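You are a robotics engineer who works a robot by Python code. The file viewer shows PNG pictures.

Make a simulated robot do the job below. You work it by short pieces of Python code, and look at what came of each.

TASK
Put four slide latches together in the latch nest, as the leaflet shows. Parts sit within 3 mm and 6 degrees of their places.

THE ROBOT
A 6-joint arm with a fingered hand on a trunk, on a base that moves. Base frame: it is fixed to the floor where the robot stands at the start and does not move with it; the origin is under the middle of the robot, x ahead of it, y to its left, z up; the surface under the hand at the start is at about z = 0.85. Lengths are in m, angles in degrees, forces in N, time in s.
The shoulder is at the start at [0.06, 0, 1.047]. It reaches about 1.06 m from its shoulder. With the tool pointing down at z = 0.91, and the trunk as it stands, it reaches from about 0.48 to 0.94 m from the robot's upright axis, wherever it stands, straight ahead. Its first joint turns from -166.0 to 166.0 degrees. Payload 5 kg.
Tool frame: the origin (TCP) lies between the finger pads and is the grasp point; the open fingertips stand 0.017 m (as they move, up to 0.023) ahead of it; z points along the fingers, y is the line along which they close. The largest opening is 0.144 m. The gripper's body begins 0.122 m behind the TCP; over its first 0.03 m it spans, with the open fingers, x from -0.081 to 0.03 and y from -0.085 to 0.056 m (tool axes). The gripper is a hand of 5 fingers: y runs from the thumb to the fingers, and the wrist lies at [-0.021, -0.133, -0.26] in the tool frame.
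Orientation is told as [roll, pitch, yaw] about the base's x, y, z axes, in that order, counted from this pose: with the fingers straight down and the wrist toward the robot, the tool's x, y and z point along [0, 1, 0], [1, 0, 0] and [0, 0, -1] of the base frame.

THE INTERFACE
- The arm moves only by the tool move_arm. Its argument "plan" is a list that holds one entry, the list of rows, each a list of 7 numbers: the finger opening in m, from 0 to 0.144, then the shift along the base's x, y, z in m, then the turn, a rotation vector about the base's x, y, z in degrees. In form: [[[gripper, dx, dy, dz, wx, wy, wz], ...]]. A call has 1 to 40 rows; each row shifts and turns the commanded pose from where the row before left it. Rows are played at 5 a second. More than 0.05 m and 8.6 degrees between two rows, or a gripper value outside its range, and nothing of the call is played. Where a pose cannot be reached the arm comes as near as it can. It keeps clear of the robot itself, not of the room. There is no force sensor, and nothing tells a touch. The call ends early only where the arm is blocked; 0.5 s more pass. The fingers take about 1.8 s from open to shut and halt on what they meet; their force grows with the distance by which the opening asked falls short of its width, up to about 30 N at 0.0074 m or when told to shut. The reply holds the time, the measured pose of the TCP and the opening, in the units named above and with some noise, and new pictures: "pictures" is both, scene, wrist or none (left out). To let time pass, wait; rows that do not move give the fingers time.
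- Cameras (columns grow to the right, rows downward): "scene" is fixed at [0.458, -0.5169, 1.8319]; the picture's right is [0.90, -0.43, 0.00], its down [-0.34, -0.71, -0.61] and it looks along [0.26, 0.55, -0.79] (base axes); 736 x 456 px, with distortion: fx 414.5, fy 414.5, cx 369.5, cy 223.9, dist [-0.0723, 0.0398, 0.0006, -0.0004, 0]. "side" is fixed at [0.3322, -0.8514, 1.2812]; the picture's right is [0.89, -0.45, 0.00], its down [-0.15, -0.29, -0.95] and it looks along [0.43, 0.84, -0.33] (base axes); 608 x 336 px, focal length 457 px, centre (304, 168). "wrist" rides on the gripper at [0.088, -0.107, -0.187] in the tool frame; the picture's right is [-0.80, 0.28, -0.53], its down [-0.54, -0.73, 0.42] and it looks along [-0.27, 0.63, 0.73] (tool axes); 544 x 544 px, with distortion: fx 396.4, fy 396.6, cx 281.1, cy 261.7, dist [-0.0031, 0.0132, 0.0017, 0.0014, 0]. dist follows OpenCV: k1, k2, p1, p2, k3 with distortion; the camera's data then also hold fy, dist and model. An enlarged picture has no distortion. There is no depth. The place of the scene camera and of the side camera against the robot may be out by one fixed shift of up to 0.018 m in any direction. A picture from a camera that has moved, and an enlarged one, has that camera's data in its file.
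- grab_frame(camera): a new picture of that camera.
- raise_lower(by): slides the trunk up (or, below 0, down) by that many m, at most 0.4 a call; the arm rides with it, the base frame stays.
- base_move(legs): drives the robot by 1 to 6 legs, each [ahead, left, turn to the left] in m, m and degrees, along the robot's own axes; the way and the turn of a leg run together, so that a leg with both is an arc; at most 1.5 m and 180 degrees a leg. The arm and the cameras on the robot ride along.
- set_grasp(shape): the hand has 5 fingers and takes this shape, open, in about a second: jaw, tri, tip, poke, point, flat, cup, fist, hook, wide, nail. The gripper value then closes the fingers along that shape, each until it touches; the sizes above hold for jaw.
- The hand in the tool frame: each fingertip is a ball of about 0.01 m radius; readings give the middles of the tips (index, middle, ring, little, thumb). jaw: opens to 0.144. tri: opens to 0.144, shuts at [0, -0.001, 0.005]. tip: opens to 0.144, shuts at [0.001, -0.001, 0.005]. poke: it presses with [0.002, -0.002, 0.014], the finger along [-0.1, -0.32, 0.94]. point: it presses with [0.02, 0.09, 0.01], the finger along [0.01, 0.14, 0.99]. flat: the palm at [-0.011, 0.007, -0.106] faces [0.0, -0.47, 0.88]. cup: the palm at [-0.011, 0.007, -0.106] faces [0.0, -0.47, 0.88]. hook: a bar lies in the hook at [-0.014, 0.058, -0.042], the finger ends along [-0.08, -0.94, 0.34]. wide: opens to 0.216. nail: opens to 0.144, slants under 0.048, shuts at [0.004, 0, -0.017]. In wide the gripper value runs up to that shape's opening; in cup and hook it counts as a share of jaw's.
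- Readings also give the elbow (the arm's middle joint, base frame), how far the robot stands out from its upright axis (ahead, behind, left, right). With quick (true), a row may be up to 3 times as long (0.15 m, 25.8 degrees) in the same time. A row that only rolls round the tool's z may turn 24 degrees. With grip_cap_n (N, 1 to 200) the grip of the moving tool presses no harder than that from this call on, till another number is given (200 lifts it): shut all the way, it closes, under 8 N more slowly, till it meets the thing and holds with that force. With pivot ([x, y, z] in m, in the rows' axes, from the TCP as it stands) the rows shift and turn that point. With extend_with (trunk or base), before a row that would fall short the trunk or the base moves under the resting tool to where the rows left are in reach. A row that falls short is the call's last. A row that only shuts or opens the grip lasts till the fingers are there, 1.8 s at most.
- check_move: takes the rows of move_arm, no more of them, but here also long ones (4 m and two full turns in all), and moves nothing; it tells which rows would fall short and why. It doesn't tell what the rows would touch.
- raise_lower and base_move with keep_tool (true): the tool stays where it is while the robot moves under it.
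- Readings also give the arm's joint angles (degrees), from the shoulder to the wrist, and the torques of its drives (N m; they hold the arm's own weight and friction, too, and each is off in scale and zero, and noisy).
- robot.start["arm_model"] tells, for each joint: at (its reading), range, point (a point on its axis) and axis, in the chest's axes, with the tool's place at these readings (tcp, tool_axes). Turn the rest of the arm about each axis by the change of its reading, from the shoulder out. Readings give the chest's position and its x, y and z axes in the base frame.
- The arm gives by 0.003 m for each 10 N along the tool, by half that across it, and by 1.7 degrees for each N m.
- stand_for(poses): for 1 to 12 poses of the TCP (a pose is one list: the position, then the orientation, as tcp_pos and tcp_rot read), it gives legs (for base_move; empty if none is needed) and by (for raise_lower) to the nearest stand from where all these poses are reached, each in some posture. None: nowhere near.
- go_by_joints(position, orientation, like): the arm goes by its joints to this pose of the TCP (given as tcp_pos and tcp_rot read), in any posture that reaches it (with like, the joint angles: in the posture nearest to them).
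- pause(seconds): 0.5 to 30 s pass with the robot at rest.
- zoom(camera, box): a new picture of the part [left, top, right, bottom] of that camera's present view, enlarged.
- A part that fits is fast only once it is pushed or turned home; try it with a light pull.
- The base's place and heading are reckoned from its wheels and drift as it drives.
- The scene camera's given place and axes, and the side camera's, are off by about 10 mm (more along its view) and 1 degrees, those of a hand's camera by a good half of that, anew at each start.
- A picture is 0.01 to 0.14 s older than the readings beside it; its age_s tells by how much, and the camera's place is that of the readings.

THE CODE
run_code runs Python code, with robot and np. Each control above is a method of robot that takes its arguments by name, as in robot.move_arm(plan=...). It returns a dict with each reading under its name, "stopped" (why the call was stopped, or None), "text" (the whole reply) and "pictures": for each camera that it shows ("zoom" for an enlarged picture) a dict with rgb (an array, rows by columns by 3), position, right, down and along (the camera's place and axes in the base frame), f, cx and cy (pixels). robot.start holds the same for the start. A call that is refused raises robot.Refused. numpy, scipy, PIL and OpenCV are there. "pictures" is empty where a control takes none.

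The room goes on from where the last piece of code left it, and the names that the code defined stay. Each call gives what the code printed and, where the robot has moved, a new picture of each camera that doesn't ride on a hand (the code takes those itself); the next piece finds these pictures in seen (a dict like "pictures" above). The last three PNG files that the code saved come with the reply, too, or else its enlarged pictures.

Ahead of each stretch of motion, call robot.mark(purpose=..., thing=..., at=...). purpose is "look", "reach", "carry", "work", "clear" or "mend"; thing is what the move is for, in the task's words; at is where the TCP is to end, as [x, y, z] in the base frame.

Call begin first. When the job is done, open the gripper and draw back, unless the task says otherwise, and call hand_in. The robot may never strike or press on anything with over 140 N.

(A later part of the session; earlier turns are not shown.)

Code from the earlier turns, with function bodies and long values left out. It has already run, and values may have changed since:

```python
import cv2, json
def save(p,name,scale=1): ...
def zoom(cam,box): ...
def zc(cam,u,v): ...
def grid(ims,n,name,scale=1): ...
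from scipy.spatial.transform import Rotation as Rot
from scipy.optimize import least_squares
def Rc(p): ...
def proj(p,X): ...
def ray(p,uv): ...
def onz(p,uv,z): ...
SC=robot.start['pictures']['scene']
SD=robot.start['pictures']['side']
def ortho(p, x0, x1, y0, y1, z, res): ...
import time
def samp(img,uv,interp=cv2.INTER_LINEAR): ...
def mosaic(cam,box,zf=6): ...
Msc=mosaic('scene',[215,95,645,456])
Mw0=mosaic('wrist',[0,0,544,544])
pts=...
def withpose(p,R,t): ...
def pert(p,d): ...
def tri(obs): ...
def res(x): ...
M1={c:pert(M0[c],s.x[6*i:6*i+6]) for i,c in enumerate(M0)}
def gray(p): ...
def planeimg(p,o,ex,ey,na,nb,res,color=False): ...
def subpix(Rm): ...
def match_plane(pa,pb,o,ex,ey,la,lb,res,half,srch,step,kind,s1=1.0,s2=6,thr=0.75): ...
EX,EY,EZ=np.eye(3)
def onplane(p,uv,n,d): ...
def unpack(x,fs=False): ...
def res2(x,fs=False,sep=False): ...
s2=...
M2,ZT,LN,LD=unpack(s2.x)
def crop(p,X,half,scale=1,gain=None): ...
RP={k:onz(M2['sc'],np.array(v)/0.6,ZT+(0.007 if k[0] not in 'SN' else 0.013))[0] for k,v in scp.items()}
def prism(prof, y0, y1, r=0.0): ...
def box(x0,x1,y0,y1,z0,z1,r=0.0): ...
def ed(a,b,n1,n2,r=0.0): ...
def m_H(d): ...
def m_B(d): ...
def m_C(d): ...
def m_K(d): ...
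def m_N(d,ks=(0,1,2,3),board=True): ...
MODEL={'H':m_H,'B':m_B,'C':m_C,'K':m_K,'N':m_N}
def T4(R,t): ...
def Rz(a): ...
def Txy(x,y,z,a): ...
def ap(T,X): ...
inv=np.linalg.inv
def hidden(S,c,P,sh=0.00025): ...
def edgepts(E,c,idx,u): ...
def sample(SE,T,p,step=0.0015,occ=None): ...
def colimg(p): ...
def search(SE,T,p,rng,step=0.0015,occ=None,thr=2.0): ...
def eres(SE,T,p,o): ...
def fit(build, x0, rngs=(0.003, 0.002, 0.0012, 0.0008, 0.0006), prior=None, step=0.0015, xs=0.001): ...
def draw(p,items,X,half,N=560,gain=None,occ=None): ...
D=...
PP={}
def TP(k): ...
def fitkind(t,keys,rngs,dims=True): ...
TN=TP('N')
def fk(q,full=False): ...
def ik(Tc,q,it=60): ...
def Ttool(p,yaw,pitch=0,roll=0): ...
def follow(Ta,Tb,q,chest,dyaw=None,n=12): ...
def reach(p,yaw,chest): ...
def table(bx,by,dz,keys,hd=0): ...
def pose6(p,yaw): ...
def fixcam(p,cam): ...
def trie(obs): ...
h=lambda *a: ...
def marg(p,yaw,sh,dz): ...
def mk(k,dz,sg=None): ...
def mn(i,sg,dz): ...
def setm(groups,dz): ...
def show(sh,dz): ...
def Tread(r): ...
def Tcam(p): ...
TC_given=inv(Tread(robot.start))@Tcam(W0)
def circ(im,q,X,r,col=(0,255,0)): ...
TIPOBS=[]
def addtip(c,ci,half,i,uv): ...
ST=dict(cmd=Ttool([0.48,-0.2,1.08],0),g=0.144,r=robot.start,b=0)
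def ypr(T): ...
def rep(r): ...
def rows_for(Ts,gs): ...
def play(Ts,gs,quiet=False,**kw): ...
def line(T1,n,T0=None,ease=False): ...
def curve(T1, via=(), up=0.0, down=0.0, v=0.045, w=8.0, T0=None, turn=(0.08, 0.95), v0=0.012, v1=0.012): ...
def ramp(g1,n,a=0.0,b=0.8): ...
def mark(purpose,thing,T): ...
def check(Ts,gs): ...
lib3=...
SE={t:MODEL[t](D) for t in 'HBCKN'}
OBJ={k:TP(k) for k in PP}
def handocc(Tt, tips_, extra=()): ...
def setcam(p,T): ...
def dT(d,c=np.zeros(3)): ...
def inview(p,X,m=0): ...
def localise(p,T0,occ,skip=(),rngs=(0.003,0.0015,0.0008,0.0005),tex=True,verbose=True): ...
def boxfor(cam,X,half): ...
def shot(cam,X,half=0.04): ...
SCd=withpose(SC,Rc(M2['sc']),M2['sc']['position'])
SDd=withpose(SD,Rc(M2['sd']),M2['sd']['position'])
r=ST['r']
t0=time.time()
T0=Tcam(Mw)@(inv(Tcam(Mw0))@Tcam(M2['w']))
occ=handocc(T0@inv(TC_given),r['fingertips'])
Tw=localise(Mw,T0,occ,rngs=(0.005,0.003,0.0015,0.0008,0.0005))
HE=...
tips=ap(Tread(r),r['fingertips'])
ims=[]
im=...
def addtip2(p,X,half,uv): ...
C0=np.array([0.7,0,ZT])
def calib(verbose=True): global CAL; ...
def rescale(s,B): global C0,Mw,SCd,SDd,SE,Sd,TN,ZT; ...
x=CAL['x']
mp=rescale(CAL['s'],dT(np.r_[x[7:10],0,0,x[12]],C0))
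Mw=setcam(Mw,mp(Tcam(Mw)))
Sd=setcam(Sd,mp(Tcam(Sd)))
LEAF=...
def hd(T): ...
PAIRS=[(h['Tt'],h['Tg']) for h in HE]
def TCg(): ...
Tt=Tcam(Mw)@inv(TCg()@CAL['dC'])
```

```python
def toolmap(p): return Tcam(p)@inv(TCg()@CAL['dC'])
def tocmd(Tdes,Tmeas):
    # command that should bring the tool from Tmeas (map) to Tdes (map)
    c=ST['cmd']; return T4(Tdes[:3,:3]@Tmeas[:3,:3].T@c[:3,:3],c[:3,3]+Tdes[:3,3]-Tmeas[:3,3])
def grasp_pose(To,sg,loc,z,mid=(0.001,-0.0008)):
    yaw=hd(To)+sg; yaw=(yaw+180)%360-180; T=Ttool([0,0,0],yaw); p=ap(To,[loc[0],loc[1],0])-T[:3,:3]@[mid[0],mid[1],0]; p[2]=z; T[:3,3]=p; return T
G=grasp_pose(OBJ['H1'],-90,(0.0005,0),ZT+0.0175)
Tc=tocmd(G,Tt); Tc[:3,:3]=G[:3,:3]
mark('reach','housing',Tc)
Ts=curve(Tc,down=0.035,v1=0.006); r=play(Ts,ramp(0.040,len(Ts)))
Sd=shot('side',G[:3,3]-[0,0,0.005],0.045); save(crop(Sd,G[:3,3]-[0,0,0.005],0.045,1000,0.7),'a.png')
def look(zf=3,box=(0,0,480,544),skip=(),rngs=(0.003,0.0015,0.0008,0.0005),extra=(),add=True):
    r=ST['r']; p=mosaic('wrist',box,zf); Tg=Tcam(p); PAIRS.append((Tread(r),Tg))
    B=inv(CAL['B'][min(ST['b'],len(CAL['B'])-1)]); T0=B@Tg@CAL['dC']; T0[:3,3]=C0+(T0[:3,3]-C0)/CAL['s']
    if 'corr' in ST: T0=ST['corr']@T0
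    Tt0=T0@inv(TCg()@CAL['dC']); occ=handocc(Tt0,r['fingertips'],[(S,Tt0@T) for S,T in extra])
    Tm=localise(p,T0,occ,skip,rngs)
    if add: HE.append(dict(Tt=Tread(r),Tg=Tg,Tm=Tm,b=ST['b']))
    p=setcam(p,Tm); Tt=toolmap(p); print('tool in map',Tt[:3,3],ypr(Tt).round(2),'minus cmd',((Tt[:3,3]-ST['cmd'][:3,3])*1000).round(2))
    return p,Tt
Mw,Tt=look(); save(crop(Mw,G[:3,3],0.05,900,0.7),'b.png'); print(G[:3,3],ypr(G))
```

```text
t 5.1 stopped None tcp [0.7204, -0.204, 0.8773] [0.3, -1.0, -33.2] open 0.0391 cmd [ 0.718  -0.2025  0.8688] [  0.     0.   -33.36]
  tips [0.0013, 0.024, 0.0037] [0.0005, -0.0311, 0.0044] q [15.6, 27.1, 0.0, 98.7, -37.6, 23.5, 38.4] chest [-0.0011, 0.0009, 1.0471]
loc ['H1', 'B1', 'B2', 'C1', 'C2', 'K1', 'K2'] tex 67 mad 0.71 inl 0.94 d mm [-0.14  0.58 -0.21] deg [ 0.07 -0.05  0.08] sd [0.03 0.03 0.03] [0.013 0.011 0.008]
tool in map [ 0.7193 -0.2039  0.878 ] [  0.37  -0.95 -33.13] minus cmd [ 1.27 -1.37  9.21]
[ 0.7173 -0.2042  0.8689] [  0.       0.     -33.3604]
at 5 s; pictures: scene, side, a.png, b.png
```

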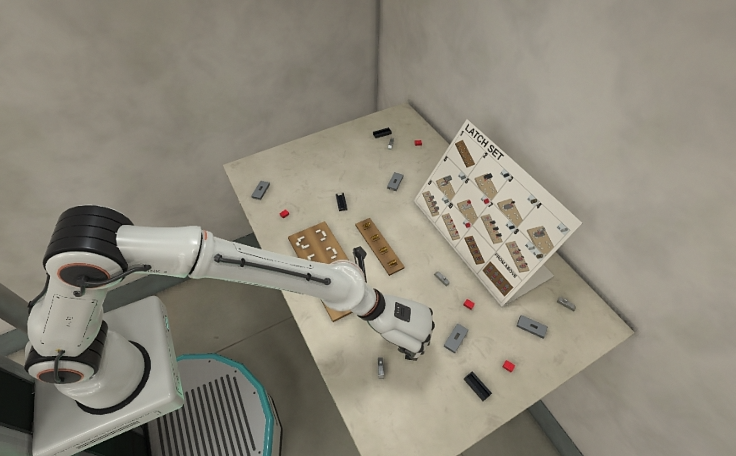

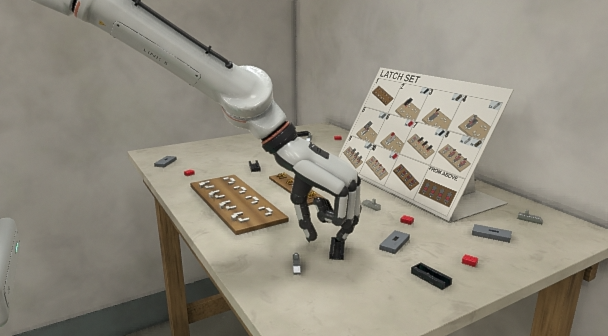

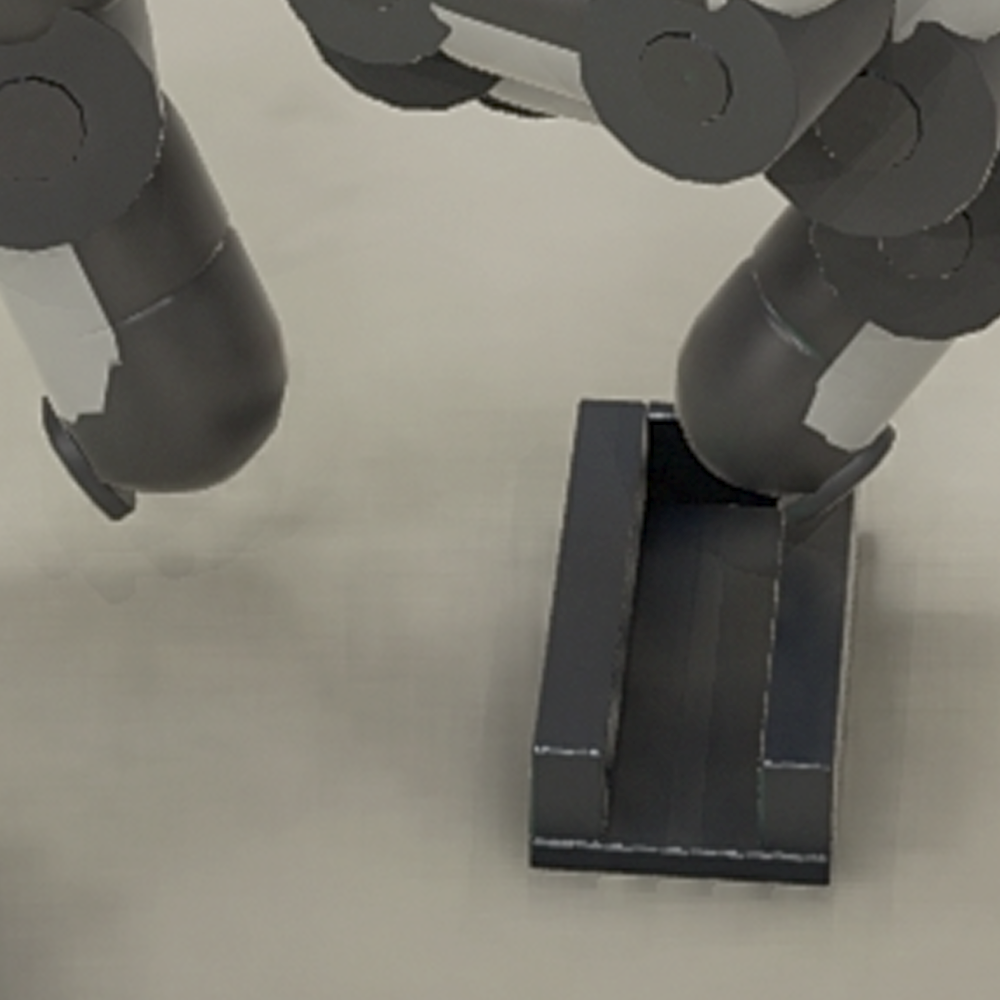

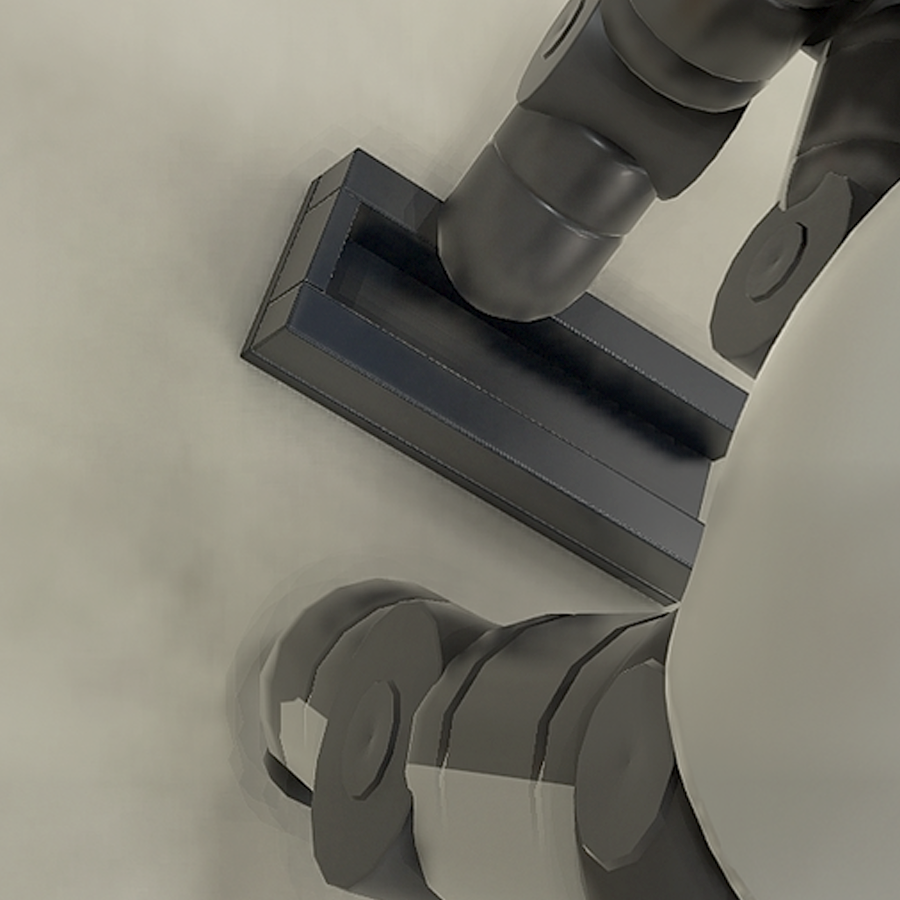

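```python
print(ST['r']['text'])
print(np.array(rows_for(Ts,[0]*len(Ts)))[1:], [T[:3,3] for T in Ts])
def fitpose(t,T0,views,free=(0,1,2,3,4,5),rngs=(0.003,0.002,0.0012,0.0008,0.0005),sig=(0.005,0.005,0.005,0.1,0.1,0.1),verbose=True,S=None):
    free=list(free); S=SE[t] if S is None else S
    for p,_ in views: colimg(p)
    def TT(x):
        d=np.zeros(6); d[free]=x; d[3:]*=40; return T0@dT(d,np.array([0,0,0.005]))
    sg=(np.array(sig)*[1,1,1,1/40,1/40,1/40])[free]
    x,info=fit(lambda x:[(S,TT(x),p,o) for p,o in views],np.zeros(len(free)),rngs,prior=lambda x:x/sg,step=0.001)
    if verbose: print('fit',t,info['n'],info['mad'],info['inl'],'sd',(info['sd']*1000).round(2))
    return TT(x)
def rel(T,Tref):
    A=inv(Tref)@T; return np.r_[A[:3,3]*1000,Rot.from_matrix(A[:3,:3]).as_euler('xyz',degrees=True)].round(2)
occ=handocc(Tt,ST['r']['fingertips'])
ims=[draw(p,[(SE['H'],OBJ['H1']),(SE['H'],OBJ['H1']@dT([0,-0.017,0,0,0,0]))],G[:3,3]-[0,0,0.01],0.05,800,0.7) for p in (Mw,Sd)]
grid(ims,2,'a.png')
```

```text
time_s: 5.1
tcp_pos: [0.7204, -0.204, 0.8773]
tcp_rot: [0.3, -1.0, -33.2]
opening: 0.0391
shape: tip
fingertips: [[0.0013, 0.024, 0.0037], [-0.0123, -0.0062, -0.0676], [-0.0353, -0.0099, -0.0789], [-0.052, -0.0118, -0.0882], [0.0005, -0.0311, 0.0044]]
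joint angles: [15.6, 27.1, 0.0, 98.7, -37.6, 23.5, 38.4]
joint torques: [0.27, -17.53, -1.13, -7.58, -0.17, -0.14, -0.27]
elbow: [0.2503, -0.0545, 1.3443]
joints allow a turn about the tool's z of: [110.0, 0.0]
trunk travel left (down, up): [-0.456, 0.134]
robot x, y, heading: [-0.0027, -0.0005, 0.1]
stands out: [0.781, 0.319, 0.319, 0.319]
chest position: [-0.0011, 0.0009, 1.0471]
chest axes: [[1.0, 0.0, -0.0001], [0.0, 1.0, -0.0003], [0.0001, 0.0003, 1.0]]
[[ 0.      0.0035  0.0002 -0.0219  0.      0.      0.1091]
 [ 0.      0.001   0.0001 -0.0164  0.      0.      0.0518]
 [ 0.      0.      0.     -0.0087  0.      0.      0.    ]] [array([ 0.7134, -0.2028,  0.9157]), array([ 0.717 , -0.2026,  0.8938]), array([ 0.718 , -0.2026,  0.8775]), array([ 0.718 , -0.2025,  0.8688])]
at 5 s; pictures: a.png
```

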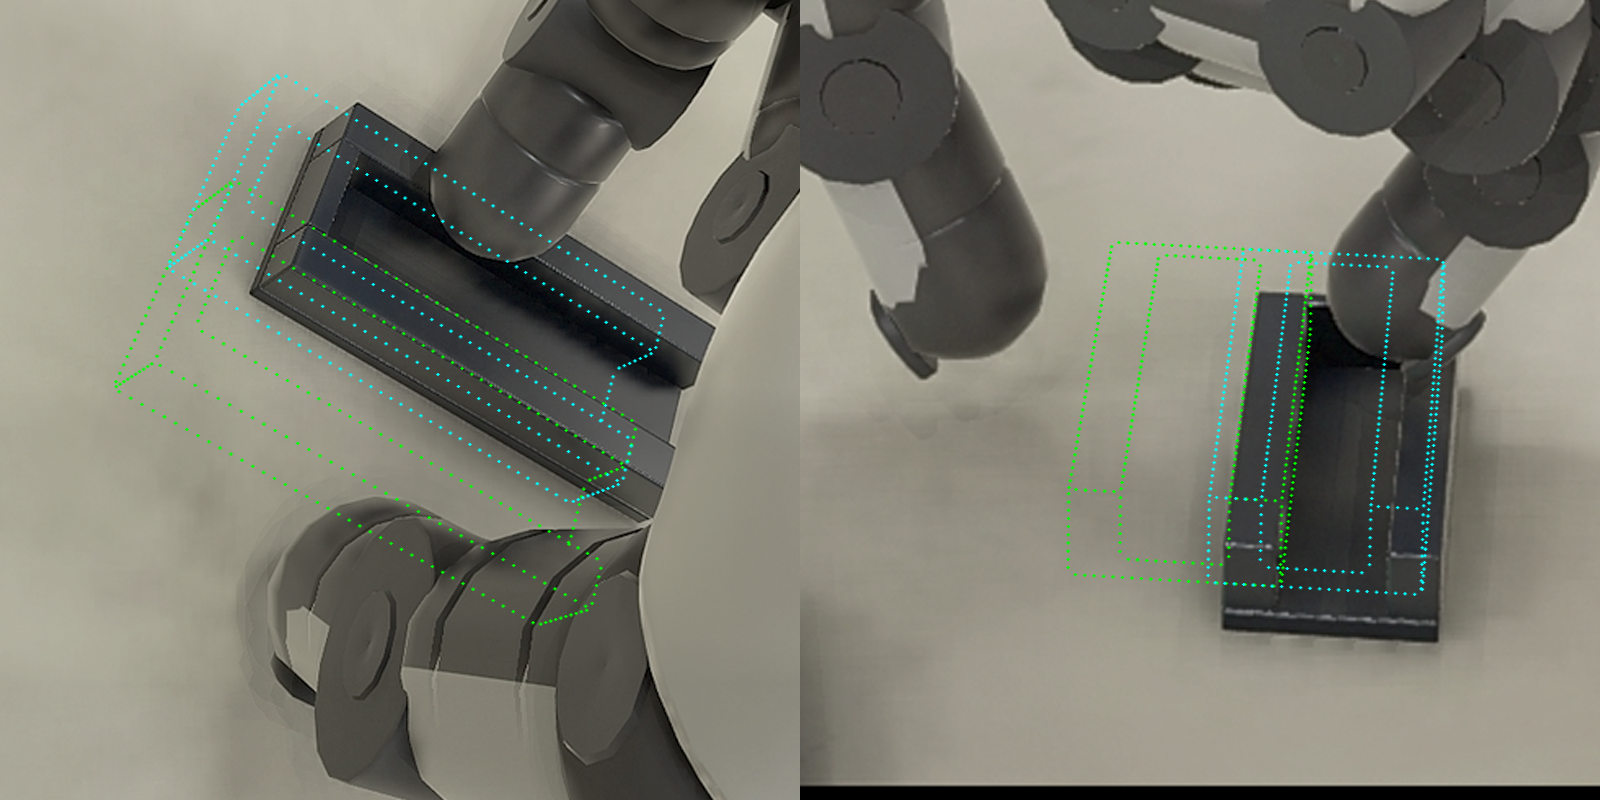

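```python
Tn=fitpose('H',OBJ['H1']@dT([-0.010,-0.019,0,0,0,0]),[(Mw,occ),(Sd,occ)]); print(rel(Tn,OBJ['H1']))
Tn=Txy(Tn[0,3],Tn[1,3],ZT,hd(Tn)); OBJ['H1']=Tn
G=grasp_pose(OBJ['H1'],-90,(0.0005,0),ZT+0.0175)
Tc=G.copy(); Tc[:3,3]+=[0.0007,0.0017,0.019]
mark('mend','housing',Tc)
Ta=ST['cmd'].copy(); Ta[2,3]=0.884
Ts=line(Ta,2)+line(Tc,3,Ta); r=play(Ts,[0.046]*len(Ts))
Sd=shot('side',G[:3,3],0.045); Mw,Tt=look(skip=('H1',)); occ=handocc(Tt,r['fingertips'])
Tn=fitpose('H',OBJ['H1'],[(Mw,occ),(Sd,occ)]); print(rel(Tn,OBJ['H1']))
grid([draw(p,[(SE['H'],Tn)],G[:3,3],0.05,800,0.7) for p in (Mw,Sd)],2,'a.png'); print(r['joint torques'])
```

```text
fit H 460 0.36 0.96 sd [0.03 0.03 0.04 0.07 0.04 0.03]
[-11.14 -19.5   -0.01   0.32   0.27  -0.2 ]
t 6.5 stopped None tcp [0.728, -0.2248, 0.886] [0.1, 0.4, -33.8] open 0.0474 cmd [ 0.7282 -0.2225  0.8879] [  0.     0.   -33.56]
  tips [0.0, 0.0345, 0.0061] [-0.0001, -0.0346, 0.0036] q [17.2, 28.7, 0.0, 94.1, -31.9, 27.3, 29.7] chest [0.0013, 0.0004, 1.0469]
loc ['B1', 'B2', 'C1', 'C2', 'K1', 'K2'] tex 72 mad 0.66 inl 0.96 d mm [ 0.55  0.32 -0.76] deg [ 0.07 -0.05  0.12] sd [0.03 0.03 0.04] [0.014 0.012 0.008]
tool in map [ 0.7284 -0.2241  0.8869] [  0.16   0.31 -33.69] minus cmd [ 0.22 -1.59 -1.05]
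fit H 214 0.41 0.93 sd [0.09 0.11 0.15 0.41 0.05 0.05]
[-0.16 -0.5  -1.03 -0.21  0.17  1.51]
[0.24, -30.03, -1.15, -15.18, -0.44, -1.67, -0.06]
at 7 s; pictures: scene, side, a.png
```

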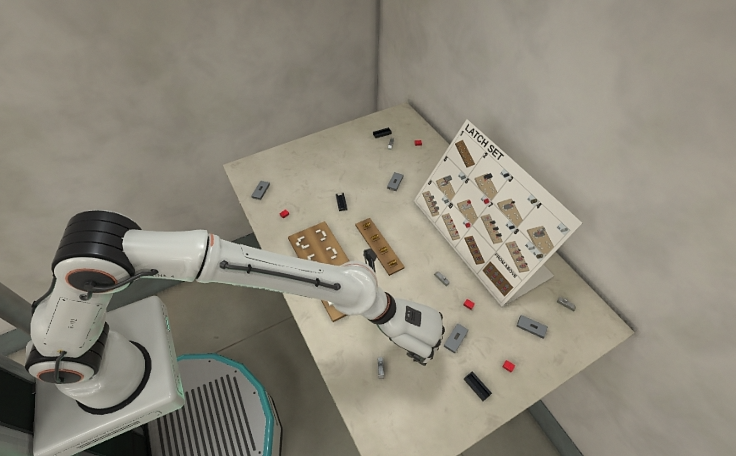

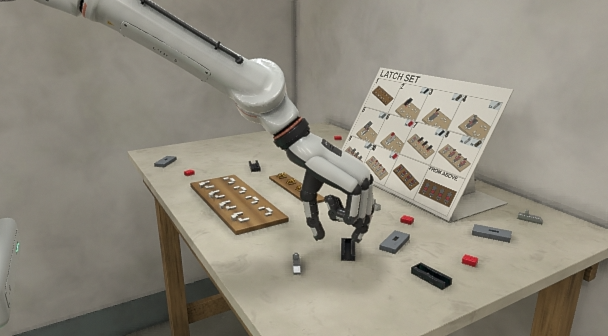

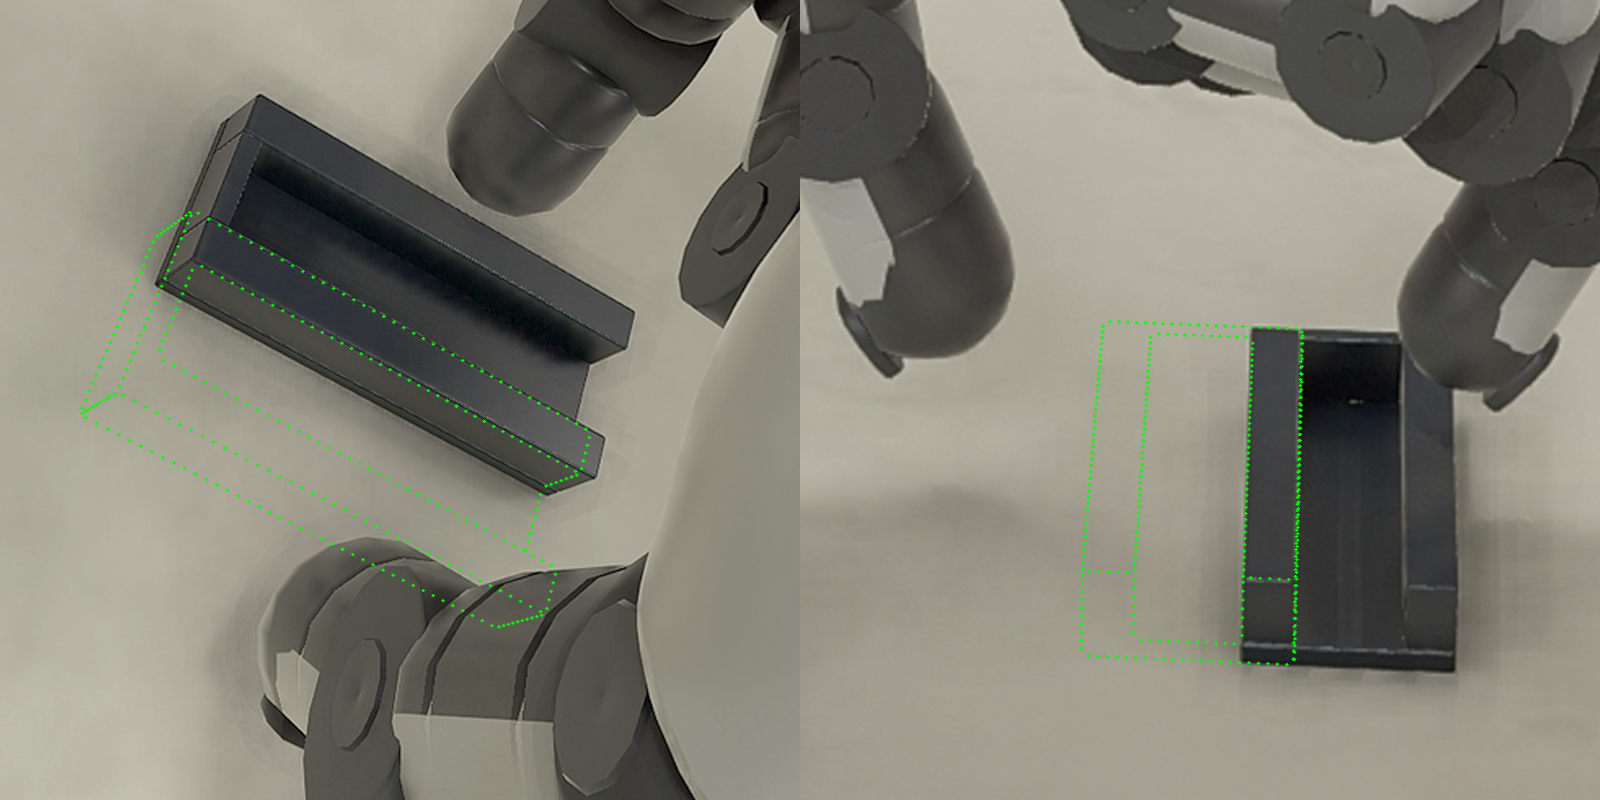

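```python
Tn=fitpose('H',OBJ['H1']@dT([0.0,-0.0195,0,0,0,0.03]),[(Mw,occ),(Sd,occ)]); print(rel(Tn,OBJ['H1']))
Tn=Txy(Tn[0,3],Tn[1,3],ZT,hd(Tn)); OBJ['H1']=Tn; print(Tn[:3,3],hd(Tn))
G=grasp_pose(OBJ['H1'],-90,(0.0005,0),ZT+0.0175,mid=(0.0005,-0.0005))
Tc=G.copy(); Tc[:3,3]+=[0.0,0.0016,0.021]
mark('mend','housing',Tc)
Ts=line(Tc,3); r=play(Ts,[0.046]*len(Ts))
Sd=shot('side',G[:3,3],0.045); Mw,Tt=look(skip=('H1',)); occ=handocc(Tt,r['fingertips'])
Tn=fitpose('H',OBJ['H1'],[(Mw,occ),(Sd,occ)]); print(rel(Tn,OBJ['H1']))
grid([draw(p,[(SE['H'],Tn)],G[:3,3],0.05,800,0.7) for p in (Mw,Sd)],2,'a.png'); print(r['joint torques'])
```

```text
fit H 536 0.41 1.0 sd [0.02 0.02 0.03 0.07 0.02 0.02]
[ -1.59 -19.83   0.05  -0.07   0.14   1.72]
[ 0.7427 -0.2357  0.8514] 58.15901704292694
t 7.5 stopped None tcp [0.7417, -0.2367, 0.8898] [-0.1, 0.2, -31.8] open 0.0474 cmd [ 0.7432 -0.2343  0.8899] [  0.     0.   -31.84]
  tips [0.0, 0.0345, 0.0061] [-0.0001, -0.0346, 0.0036] q [18.3, 30.9, 0.0, 90.2, -27.2, 27.9, 22.3] chest [0.0012, 0.0004, 1.0469]
loc ['B3', 'C1', 'C2', 'K1', 'K2'] tex 89 mad 0.61 inl 0.96 d mm [-0.29 -0.31  0.36] deg [-0.07 -0.06  0.07] sd [0.05 0.04 0.08] [0.014 0.013 0.009]
tool in map [ 0.7426 -0.2363  0.8896] [  0.01   0.16 -31.76] minus cmd [-0.58 -2.   -0.37]
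fit H 515 0.36 1.0 sd [0.02 0.02 0.03 0.07 0.02 0.02]
[ 0.03 -0.    0.03 -0.21  0.13 -0.01]
[0.43, -30.96, -1.16, -15.54, -0.38, -1.76, -0.05]
at 8 s; pictures: scene, side, a.png
```

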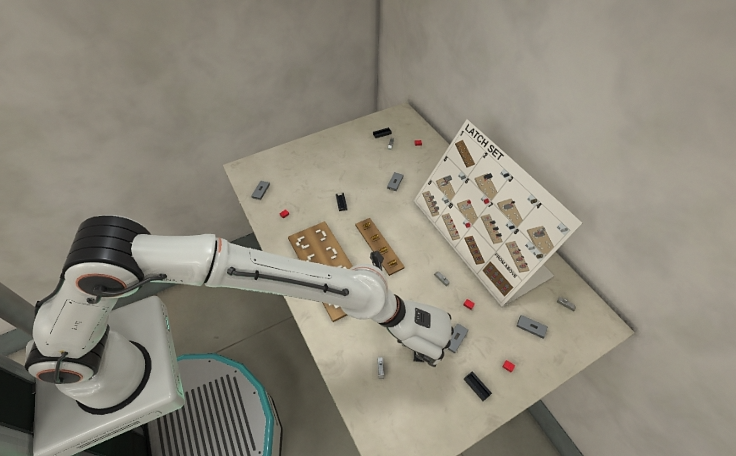

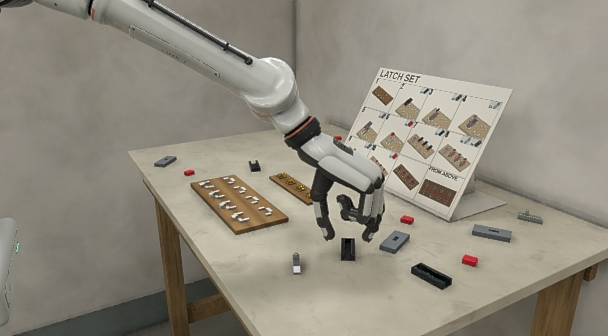

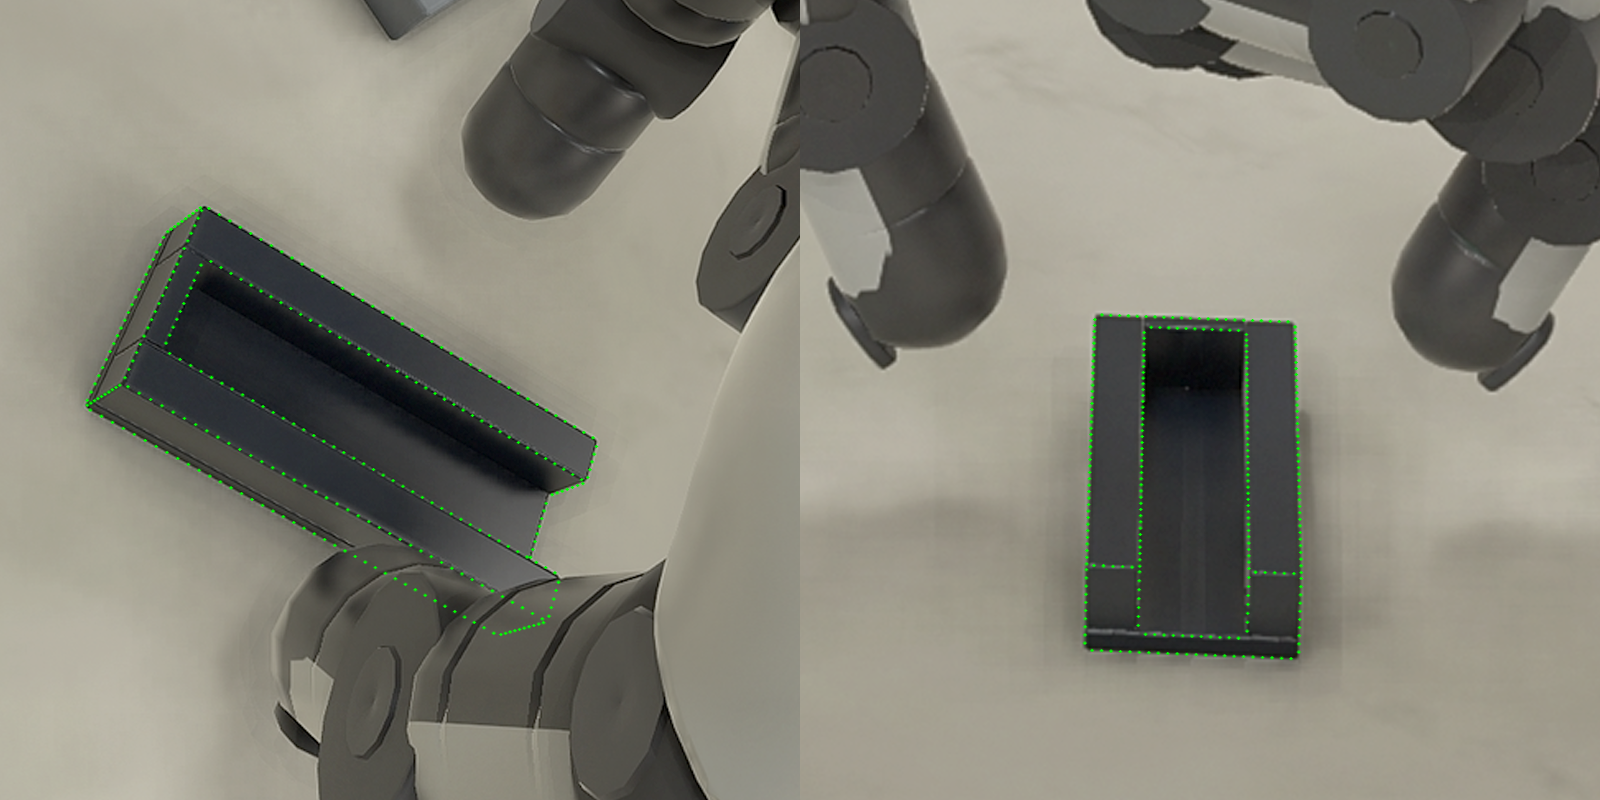

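```python
Tc=ST['cmd'].copy(); Tc[:3,3]+=G[:3,3]-Tt[:3,3]+[0,0,0.0005]
mark('reach','housing',Tc)
Ts=line(Tc,4,ease=True); r=play(Ts,[0.046]*len(Ts))
Sd=shot('side',G[:3,3],0.045); Mw,Tt=look(skip=('H1',)); occ=handocc(Tt,r['fingertips'])
Tn=fitpose('H',OBJ['H1'],[(Mw,occ),(Sd,occ)]); print(rel(Tn,OBJ['H1']))
grid([draw(p,[(SE['H'],Tn)],G[:3,3],0.05,800,0.7) for p in (Mw,Sd)],2,'a.png'); print(r['joint torques'])
```

```text
t 8.7 stopped None tcp [0.7427, -0.2361, 0.8691] [0.0, 0.1, -31.8] open 0.0474 cmd [ 0.7437 -0.2339  0.8698] [  0.     0.   -31.84]
  tips [0.0, 0.0345, 0.0061] [-0.0001, -0.0346, 0.0036] q [18.2, 32.5, 0.0, 91.1, -28.8, 25.3, 25.6] chest [0.0013, 0.0004, 1.0469]
loc ['C1', 'C2', 'K1', 'K2'] tex 65 mad 0.67 inl 0.97 d mm [-0.19  0.28  0.23] deg [-0.07  0.    0.03] sd [0.06 0.05 0.08] [0.016 0.015 0.009]
tool in map [ 0.743  -0.2351  0.8685] [  0.02   0.09 -31.78] minus cmd [-0.75 -1.21 -1.26]
fit H 513 0.32 1.0 sd [0.02 0.02 0.03 0.06 0.02 0.02]
[ 0.05 -0.01  0.02 -0.14  0.14 -0.02]
[0.89, -31.14, -1.16, -15.27, -0.37, -1.72, -0.04]
at 9 s; pictures: scene, side, a.png
```

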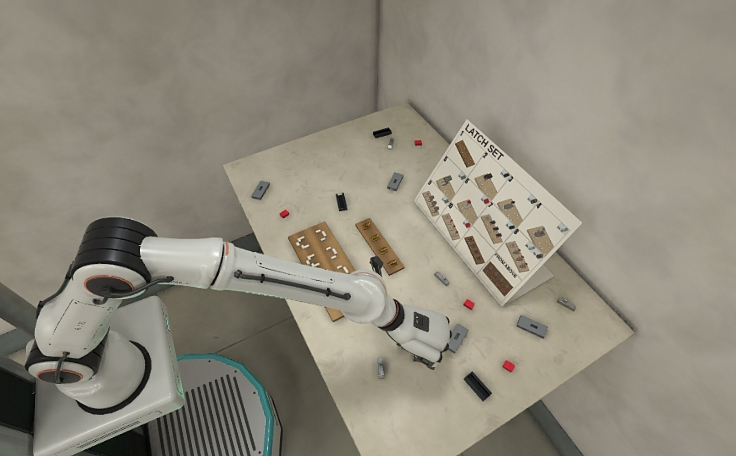

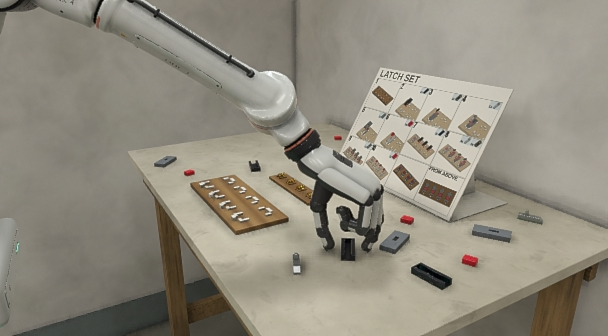

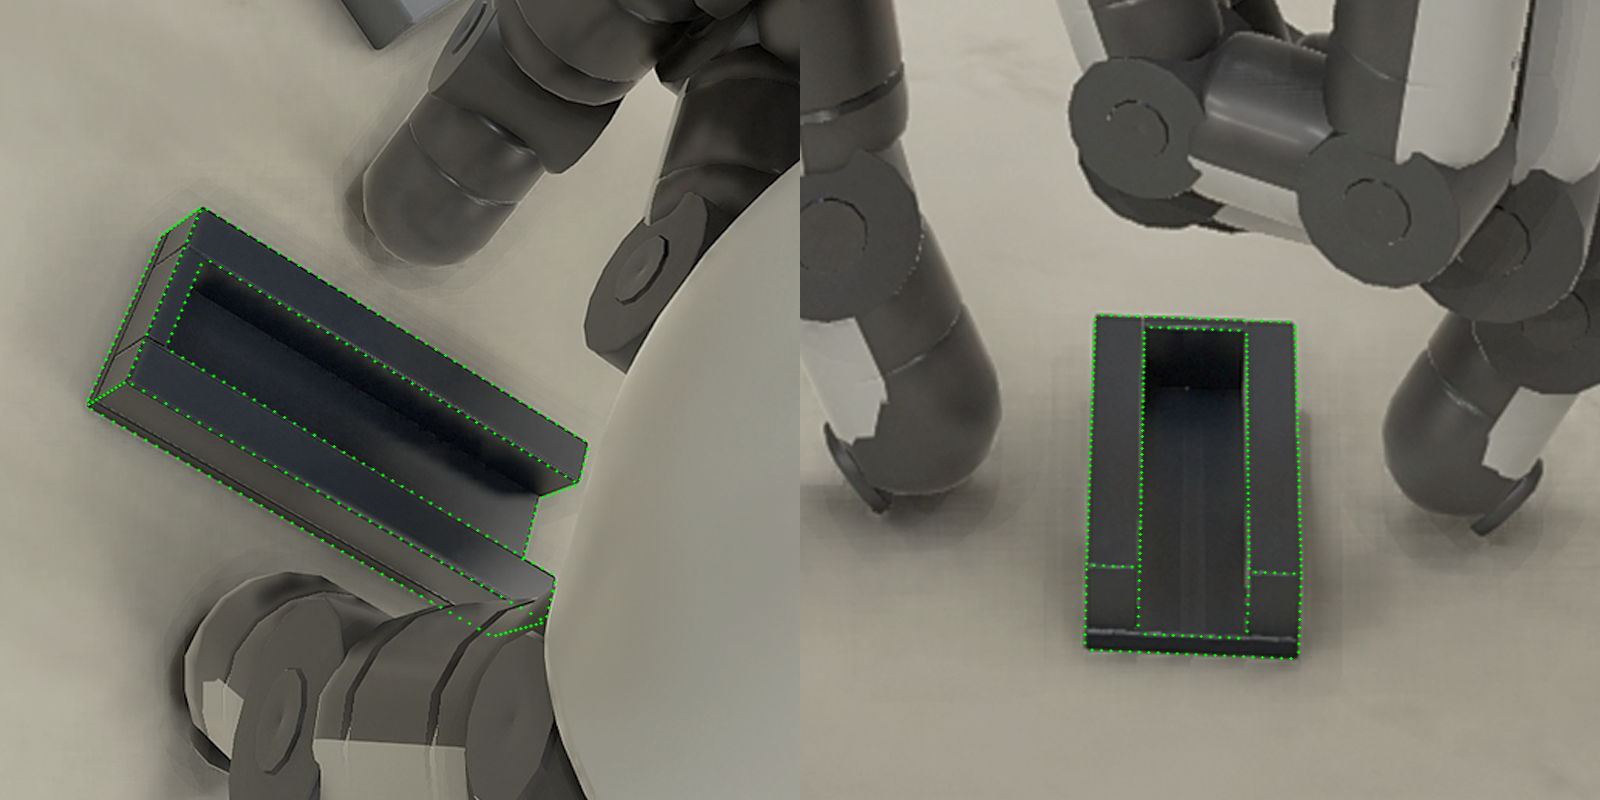

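```python
qw=crop(Mw,G[:3,3],0.05,800); qs=crop(Sd,G[:3,3],0.05,800)
for nm,a,b in (('index',(437,192),(658,438)),('thumb',(272,660),(121,414)),('thumb nail',(200,752),(80,510))):
    X,e=trie([(qw,np.array(a)),(qs,np.array(b))]); print(nm,ap(inv(OBJ['H1']),X)*1000,ap(inv(Tt),X)*1000,e)
for nm,b in (('index nail',(680,535)),('thumb nail',(82,513))):
    print(nm,ap(inv(OBJ['H1']),onplane(qs,[b],OBJ['H1'][:3,0],OBJ['H1'][:3,0]@OBJ['H1'][:3,3]+0.001))*1000)
calib(); print(TCg()); print([ (inv(a)@b)[:3,3] for a,b in PAIRS])
```

```text
index [  2.0514 -33.1377  12.7935] [ 1.4341 33.209   4.2694] [array([-1.,  3.]), array([ 3. , -1.8])]
thumb [ 2.9115 34.1514 12.3544] [  2.3707 -34.0783   4.8155] [array([-0.6,  2.3]), array([ 1.9, -0.6])]
thumb nail [ 1.7501 40.8284 -1.5342] [  1.2129 -40.7345  18.7144] [array([  3.9, -13.6]), array([-11.7,   2.8])]
index nail [[  1.     -36.0134  -0.5034]]
thumb nail [[ 1.     39.0604 -1.0447]]
scale 1.0002503996100265 0.0012608949686050974 
dC [-0.0011 -0.004  -0.0013 -0.0007  0.0046  0.0026] [0.0006 0.0006 0.0006 0.0012 0.001  0.0015] 
B [[ 0.0001 -0.0001 -0.      0.      0.0004 -0.0005]] [0.0007 0.0007 0.0006 0.0007 0.0007 0.0018]
[[-0.03  0.11 -0.1   0.    0.01 -0.02]
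 [ 0.1  -0.35  0.17 -0.01  0.05 -0.09]
 [-0.09  0.35 -0.19  0.07 -0.02  0.03]
 [ 0.58  0.07 -0.74  0.07 -0.02  0.06]
 [-0.25 -0.51  0.33 -0.07 -0.04  0.02]
 [-0.11  0.09  0.21 -0.07  0.03 -0.03]]
tips mm [[-0.4, -0.1], [-0.9, 0.4], [0.4, -1.0], [-0.5, -0.8], [0.4, -2.8], [1.1, -0.2], [-0.3, 0.7], [0.7, -0.2], [2.2, 1.8], [0.5, 1.3], [-0.7, 0.3]]
[[-0.7958 -0.5429 -0.2683  0.0874]
 [ 0.2838 -0.7257  0.6267 -0.107 ]
 [-0.535   0.4226  0.7316 -0.1877]
 [ 0.      0.      0.      1.    ]]
[array([ 0.0857, -0.1067, -0.1879]), array([ 0.0874, -0.1074, -0.1873]), array([ 0.0863, -0.1074, -0.1886]), array([ 0.0877, -0.1078, -0.1893]), array([ 0.0883, -0.1062, -0.1876]), array([ 0.0881, -0.1068, -0.1871])]
at 9 s; pictures: none, as the robot has not moved
```

```python
Tc=ST['cmd'].copy(); Tc[2,3]-=0.0012
mark('reach','housing',Tc)
r=play([Tc,Tc],[0.046,0.0],grip_cap_n=10); print(r['joint torques'])
Sd=shot('side',G[:3,3],0.045); Mw,Tt=look(skip=('H1',)); occ=handocc(Tt,r['fingertips'])
Tn=fitpose('H',OBJ['H1'],[(Mw,occ),(Sd,occ)]); print(rel(Tn,OBJ['H1']))
grid([draw(p,[(SE['H'],Tn)],G[:3,3],0.04,800,0.7) for p in (Mw,Sd)],2,'a.png')
```

```text
t 10.4 stopped None tcp [0.7437, -0.2354, 0.8679] [0.0, 0.1, -31.9] open 0.0199 cmd [ 0.7437 -0.2339  0.8686] [  0.     0.   -31.84]
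  tips [0.0017, 0.0172, 0.0064] [0.0005, -0.0246, 0.0043] q [18.2, 32.6, 0.0, 90.9, -28.9, 25.3, 25.7] chest [0.0012, 0.0004, 1.0469]
[0.47, -29.23, -1.03, -14.77, -0.13, -1.39, -0.13]
loc ['C1', 'C2', 'K1', 'K2'] tex 71 mad 0.69 inl 0.96 d mm [-0.64 -0.08  0.45] deg [-0.04  0.02  0.  ] sd [0.05 0.04 0.08] [0.016 0.015 0.009]
tool in map [ 0.7438 -0.2356  0.8682] [  0.     0.06 -31.82] minus cmd [ 0.07 -1.63 -0.37]
fit H 441 0.42 0.99 sd [0.02 0.02 0.03 0.08 0.03 0.02]
[ 0.23  2.57  0.29 -1.34  0.14  1.27]
at 10 s; pictures: scene, side, a.png
```

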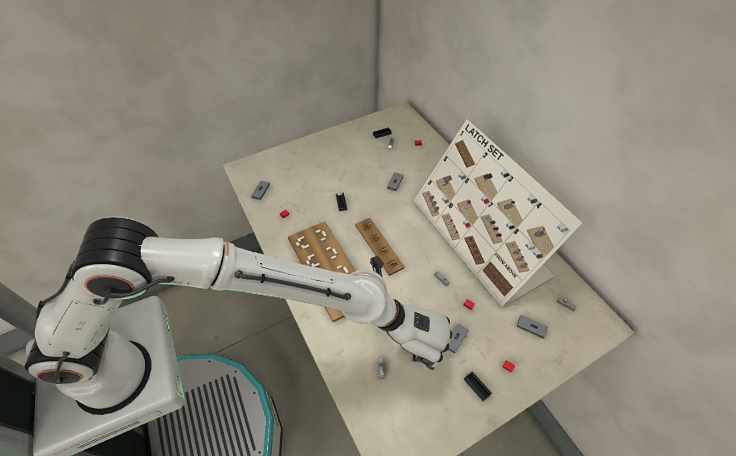

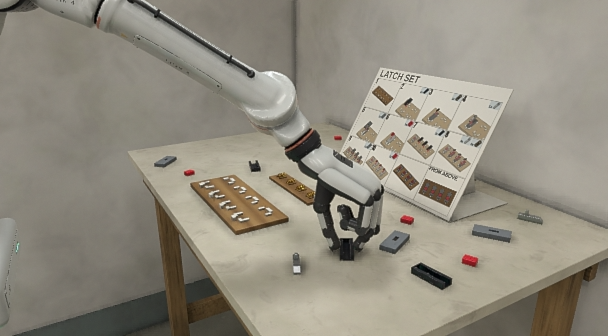

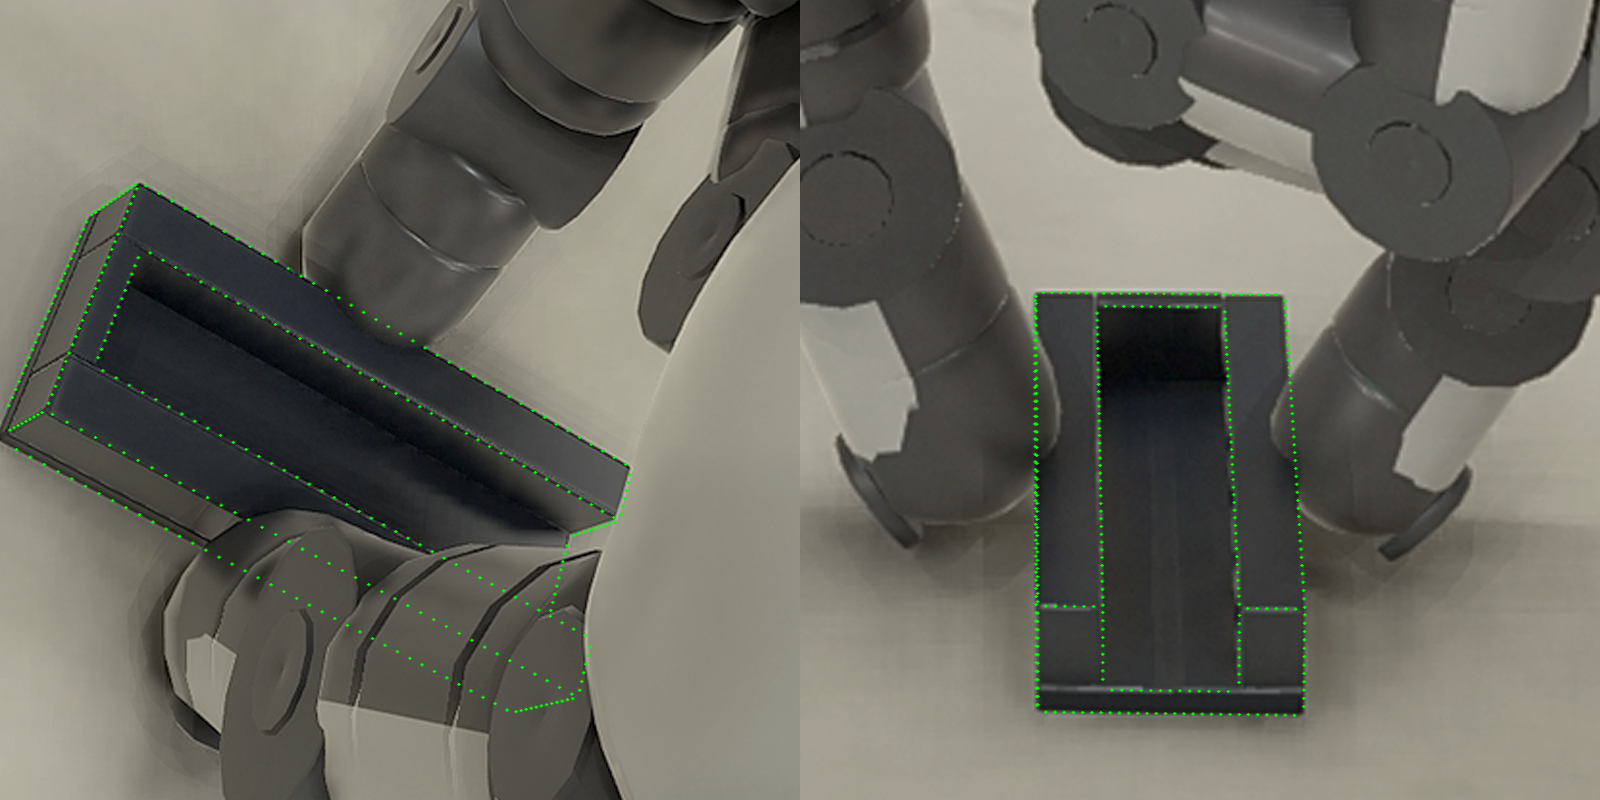

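```python
TH=inv(Tt)@Tn
def pocket(i): return OBJ['N']@T4(np.eye(3),[0,(2.5-i)*D['Np'],0])
def up(T,dz,dx=0,dy=0): return T@T4(np.eye(3),[dx,dy,dz])
OFF=np.array([0.0003,0.0016,0.0006])   # command minus tool place
def cmd_for(Ttool_map,level=False):
    T=Ttool_map.copy()
    if level: T[:3,:3]=Ttool([0,0,0],ypr(T)[2])[:3,:3]
    T[:3,3]+=OFF; return T
del OBJ['H1']
goal=pocket(1); Tc=cmd_for(up(goal,0.015)@inv(TH),level=True)
mark('carry','housing',cmd_for(goal@inv(TH)))
Ts=curve(Tc,up=0.06,down=0.035,v0=0.006,v1=0.006); print(len(Ts))
if check(Ts,[0]*len(Ts)): r=play(Ts,[0]*len(Ts))
def held(t,goal,half=0.045,zf=3,cams=('side','scene'),N=600,gain=0.7,others=()):
    global Mw,Tt,TH,Tn,VW
    Mw,Tt=look(zf=zf,extra=[(SE[t][0],TH)]); X=(Tt@TH)[:3,3]; 
    occ=handocc(Tt,ST['r']['fingertips'],[(SE[k[0]][0],OBJ[k]) for k in others]); VW=[Mw]+[shot(c,X,half) for c in cams]
    Tn=fitpose(t,Tt@TH,[(p,occ) for p in VW]); print('moved in hand',rel(Tn,Tt@TH)); TH=inv(Tt)@Tn; print('vs goal',rel(Tn,goal))
    grid([draw(p,[(SE[t],Tn)],X,half,N,gain,occ) for p in VW],3,'a.png')
held('H',goal,0.055)
```

```text
14
t 14.4 stopped None tcp [0.6214, 0.1717, 0.8946] [0.1, -0.1, -87.8] open 0.0186 cmd [0.6219 0.1742 0.8953] [  0.     0.   -87.55]
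  tips [0.0017, 0.0172, 0.0064] [0.0005, -0.0236, 0.0043] q [-29.7, 34.8, 0.0, 83.5, -63.0, 98.9, 97.6] chest [0.0002, 0.0016, 1.0473]
loc ['B1', 'N'] tex 38 mad 0.85 inl 0.88 d mm [-2.78 -0.11  1.15] deg [-0.04  0.22 -0.03] sd [0.03 0.04 0.06] [0.012 0.017 0.006]
tool in map [0.6192 0.1725 0.8953] [ -0.13  -0.07 -87.73] minus cmd [-2.71 -1.76  0.  ]
fit H 455 0.58 0.93 sd [0.02 0.05 0.03 0.07 0.03 0.04]
moved in hand [ 0.43 -0.58 -1.34 -1.31 -0.4  -0.76]
vs goal [-2.06 -1.03 14.18 -2.79 -0.14 -0.94]
at 14 s; pictures: scene, side, a.png
```

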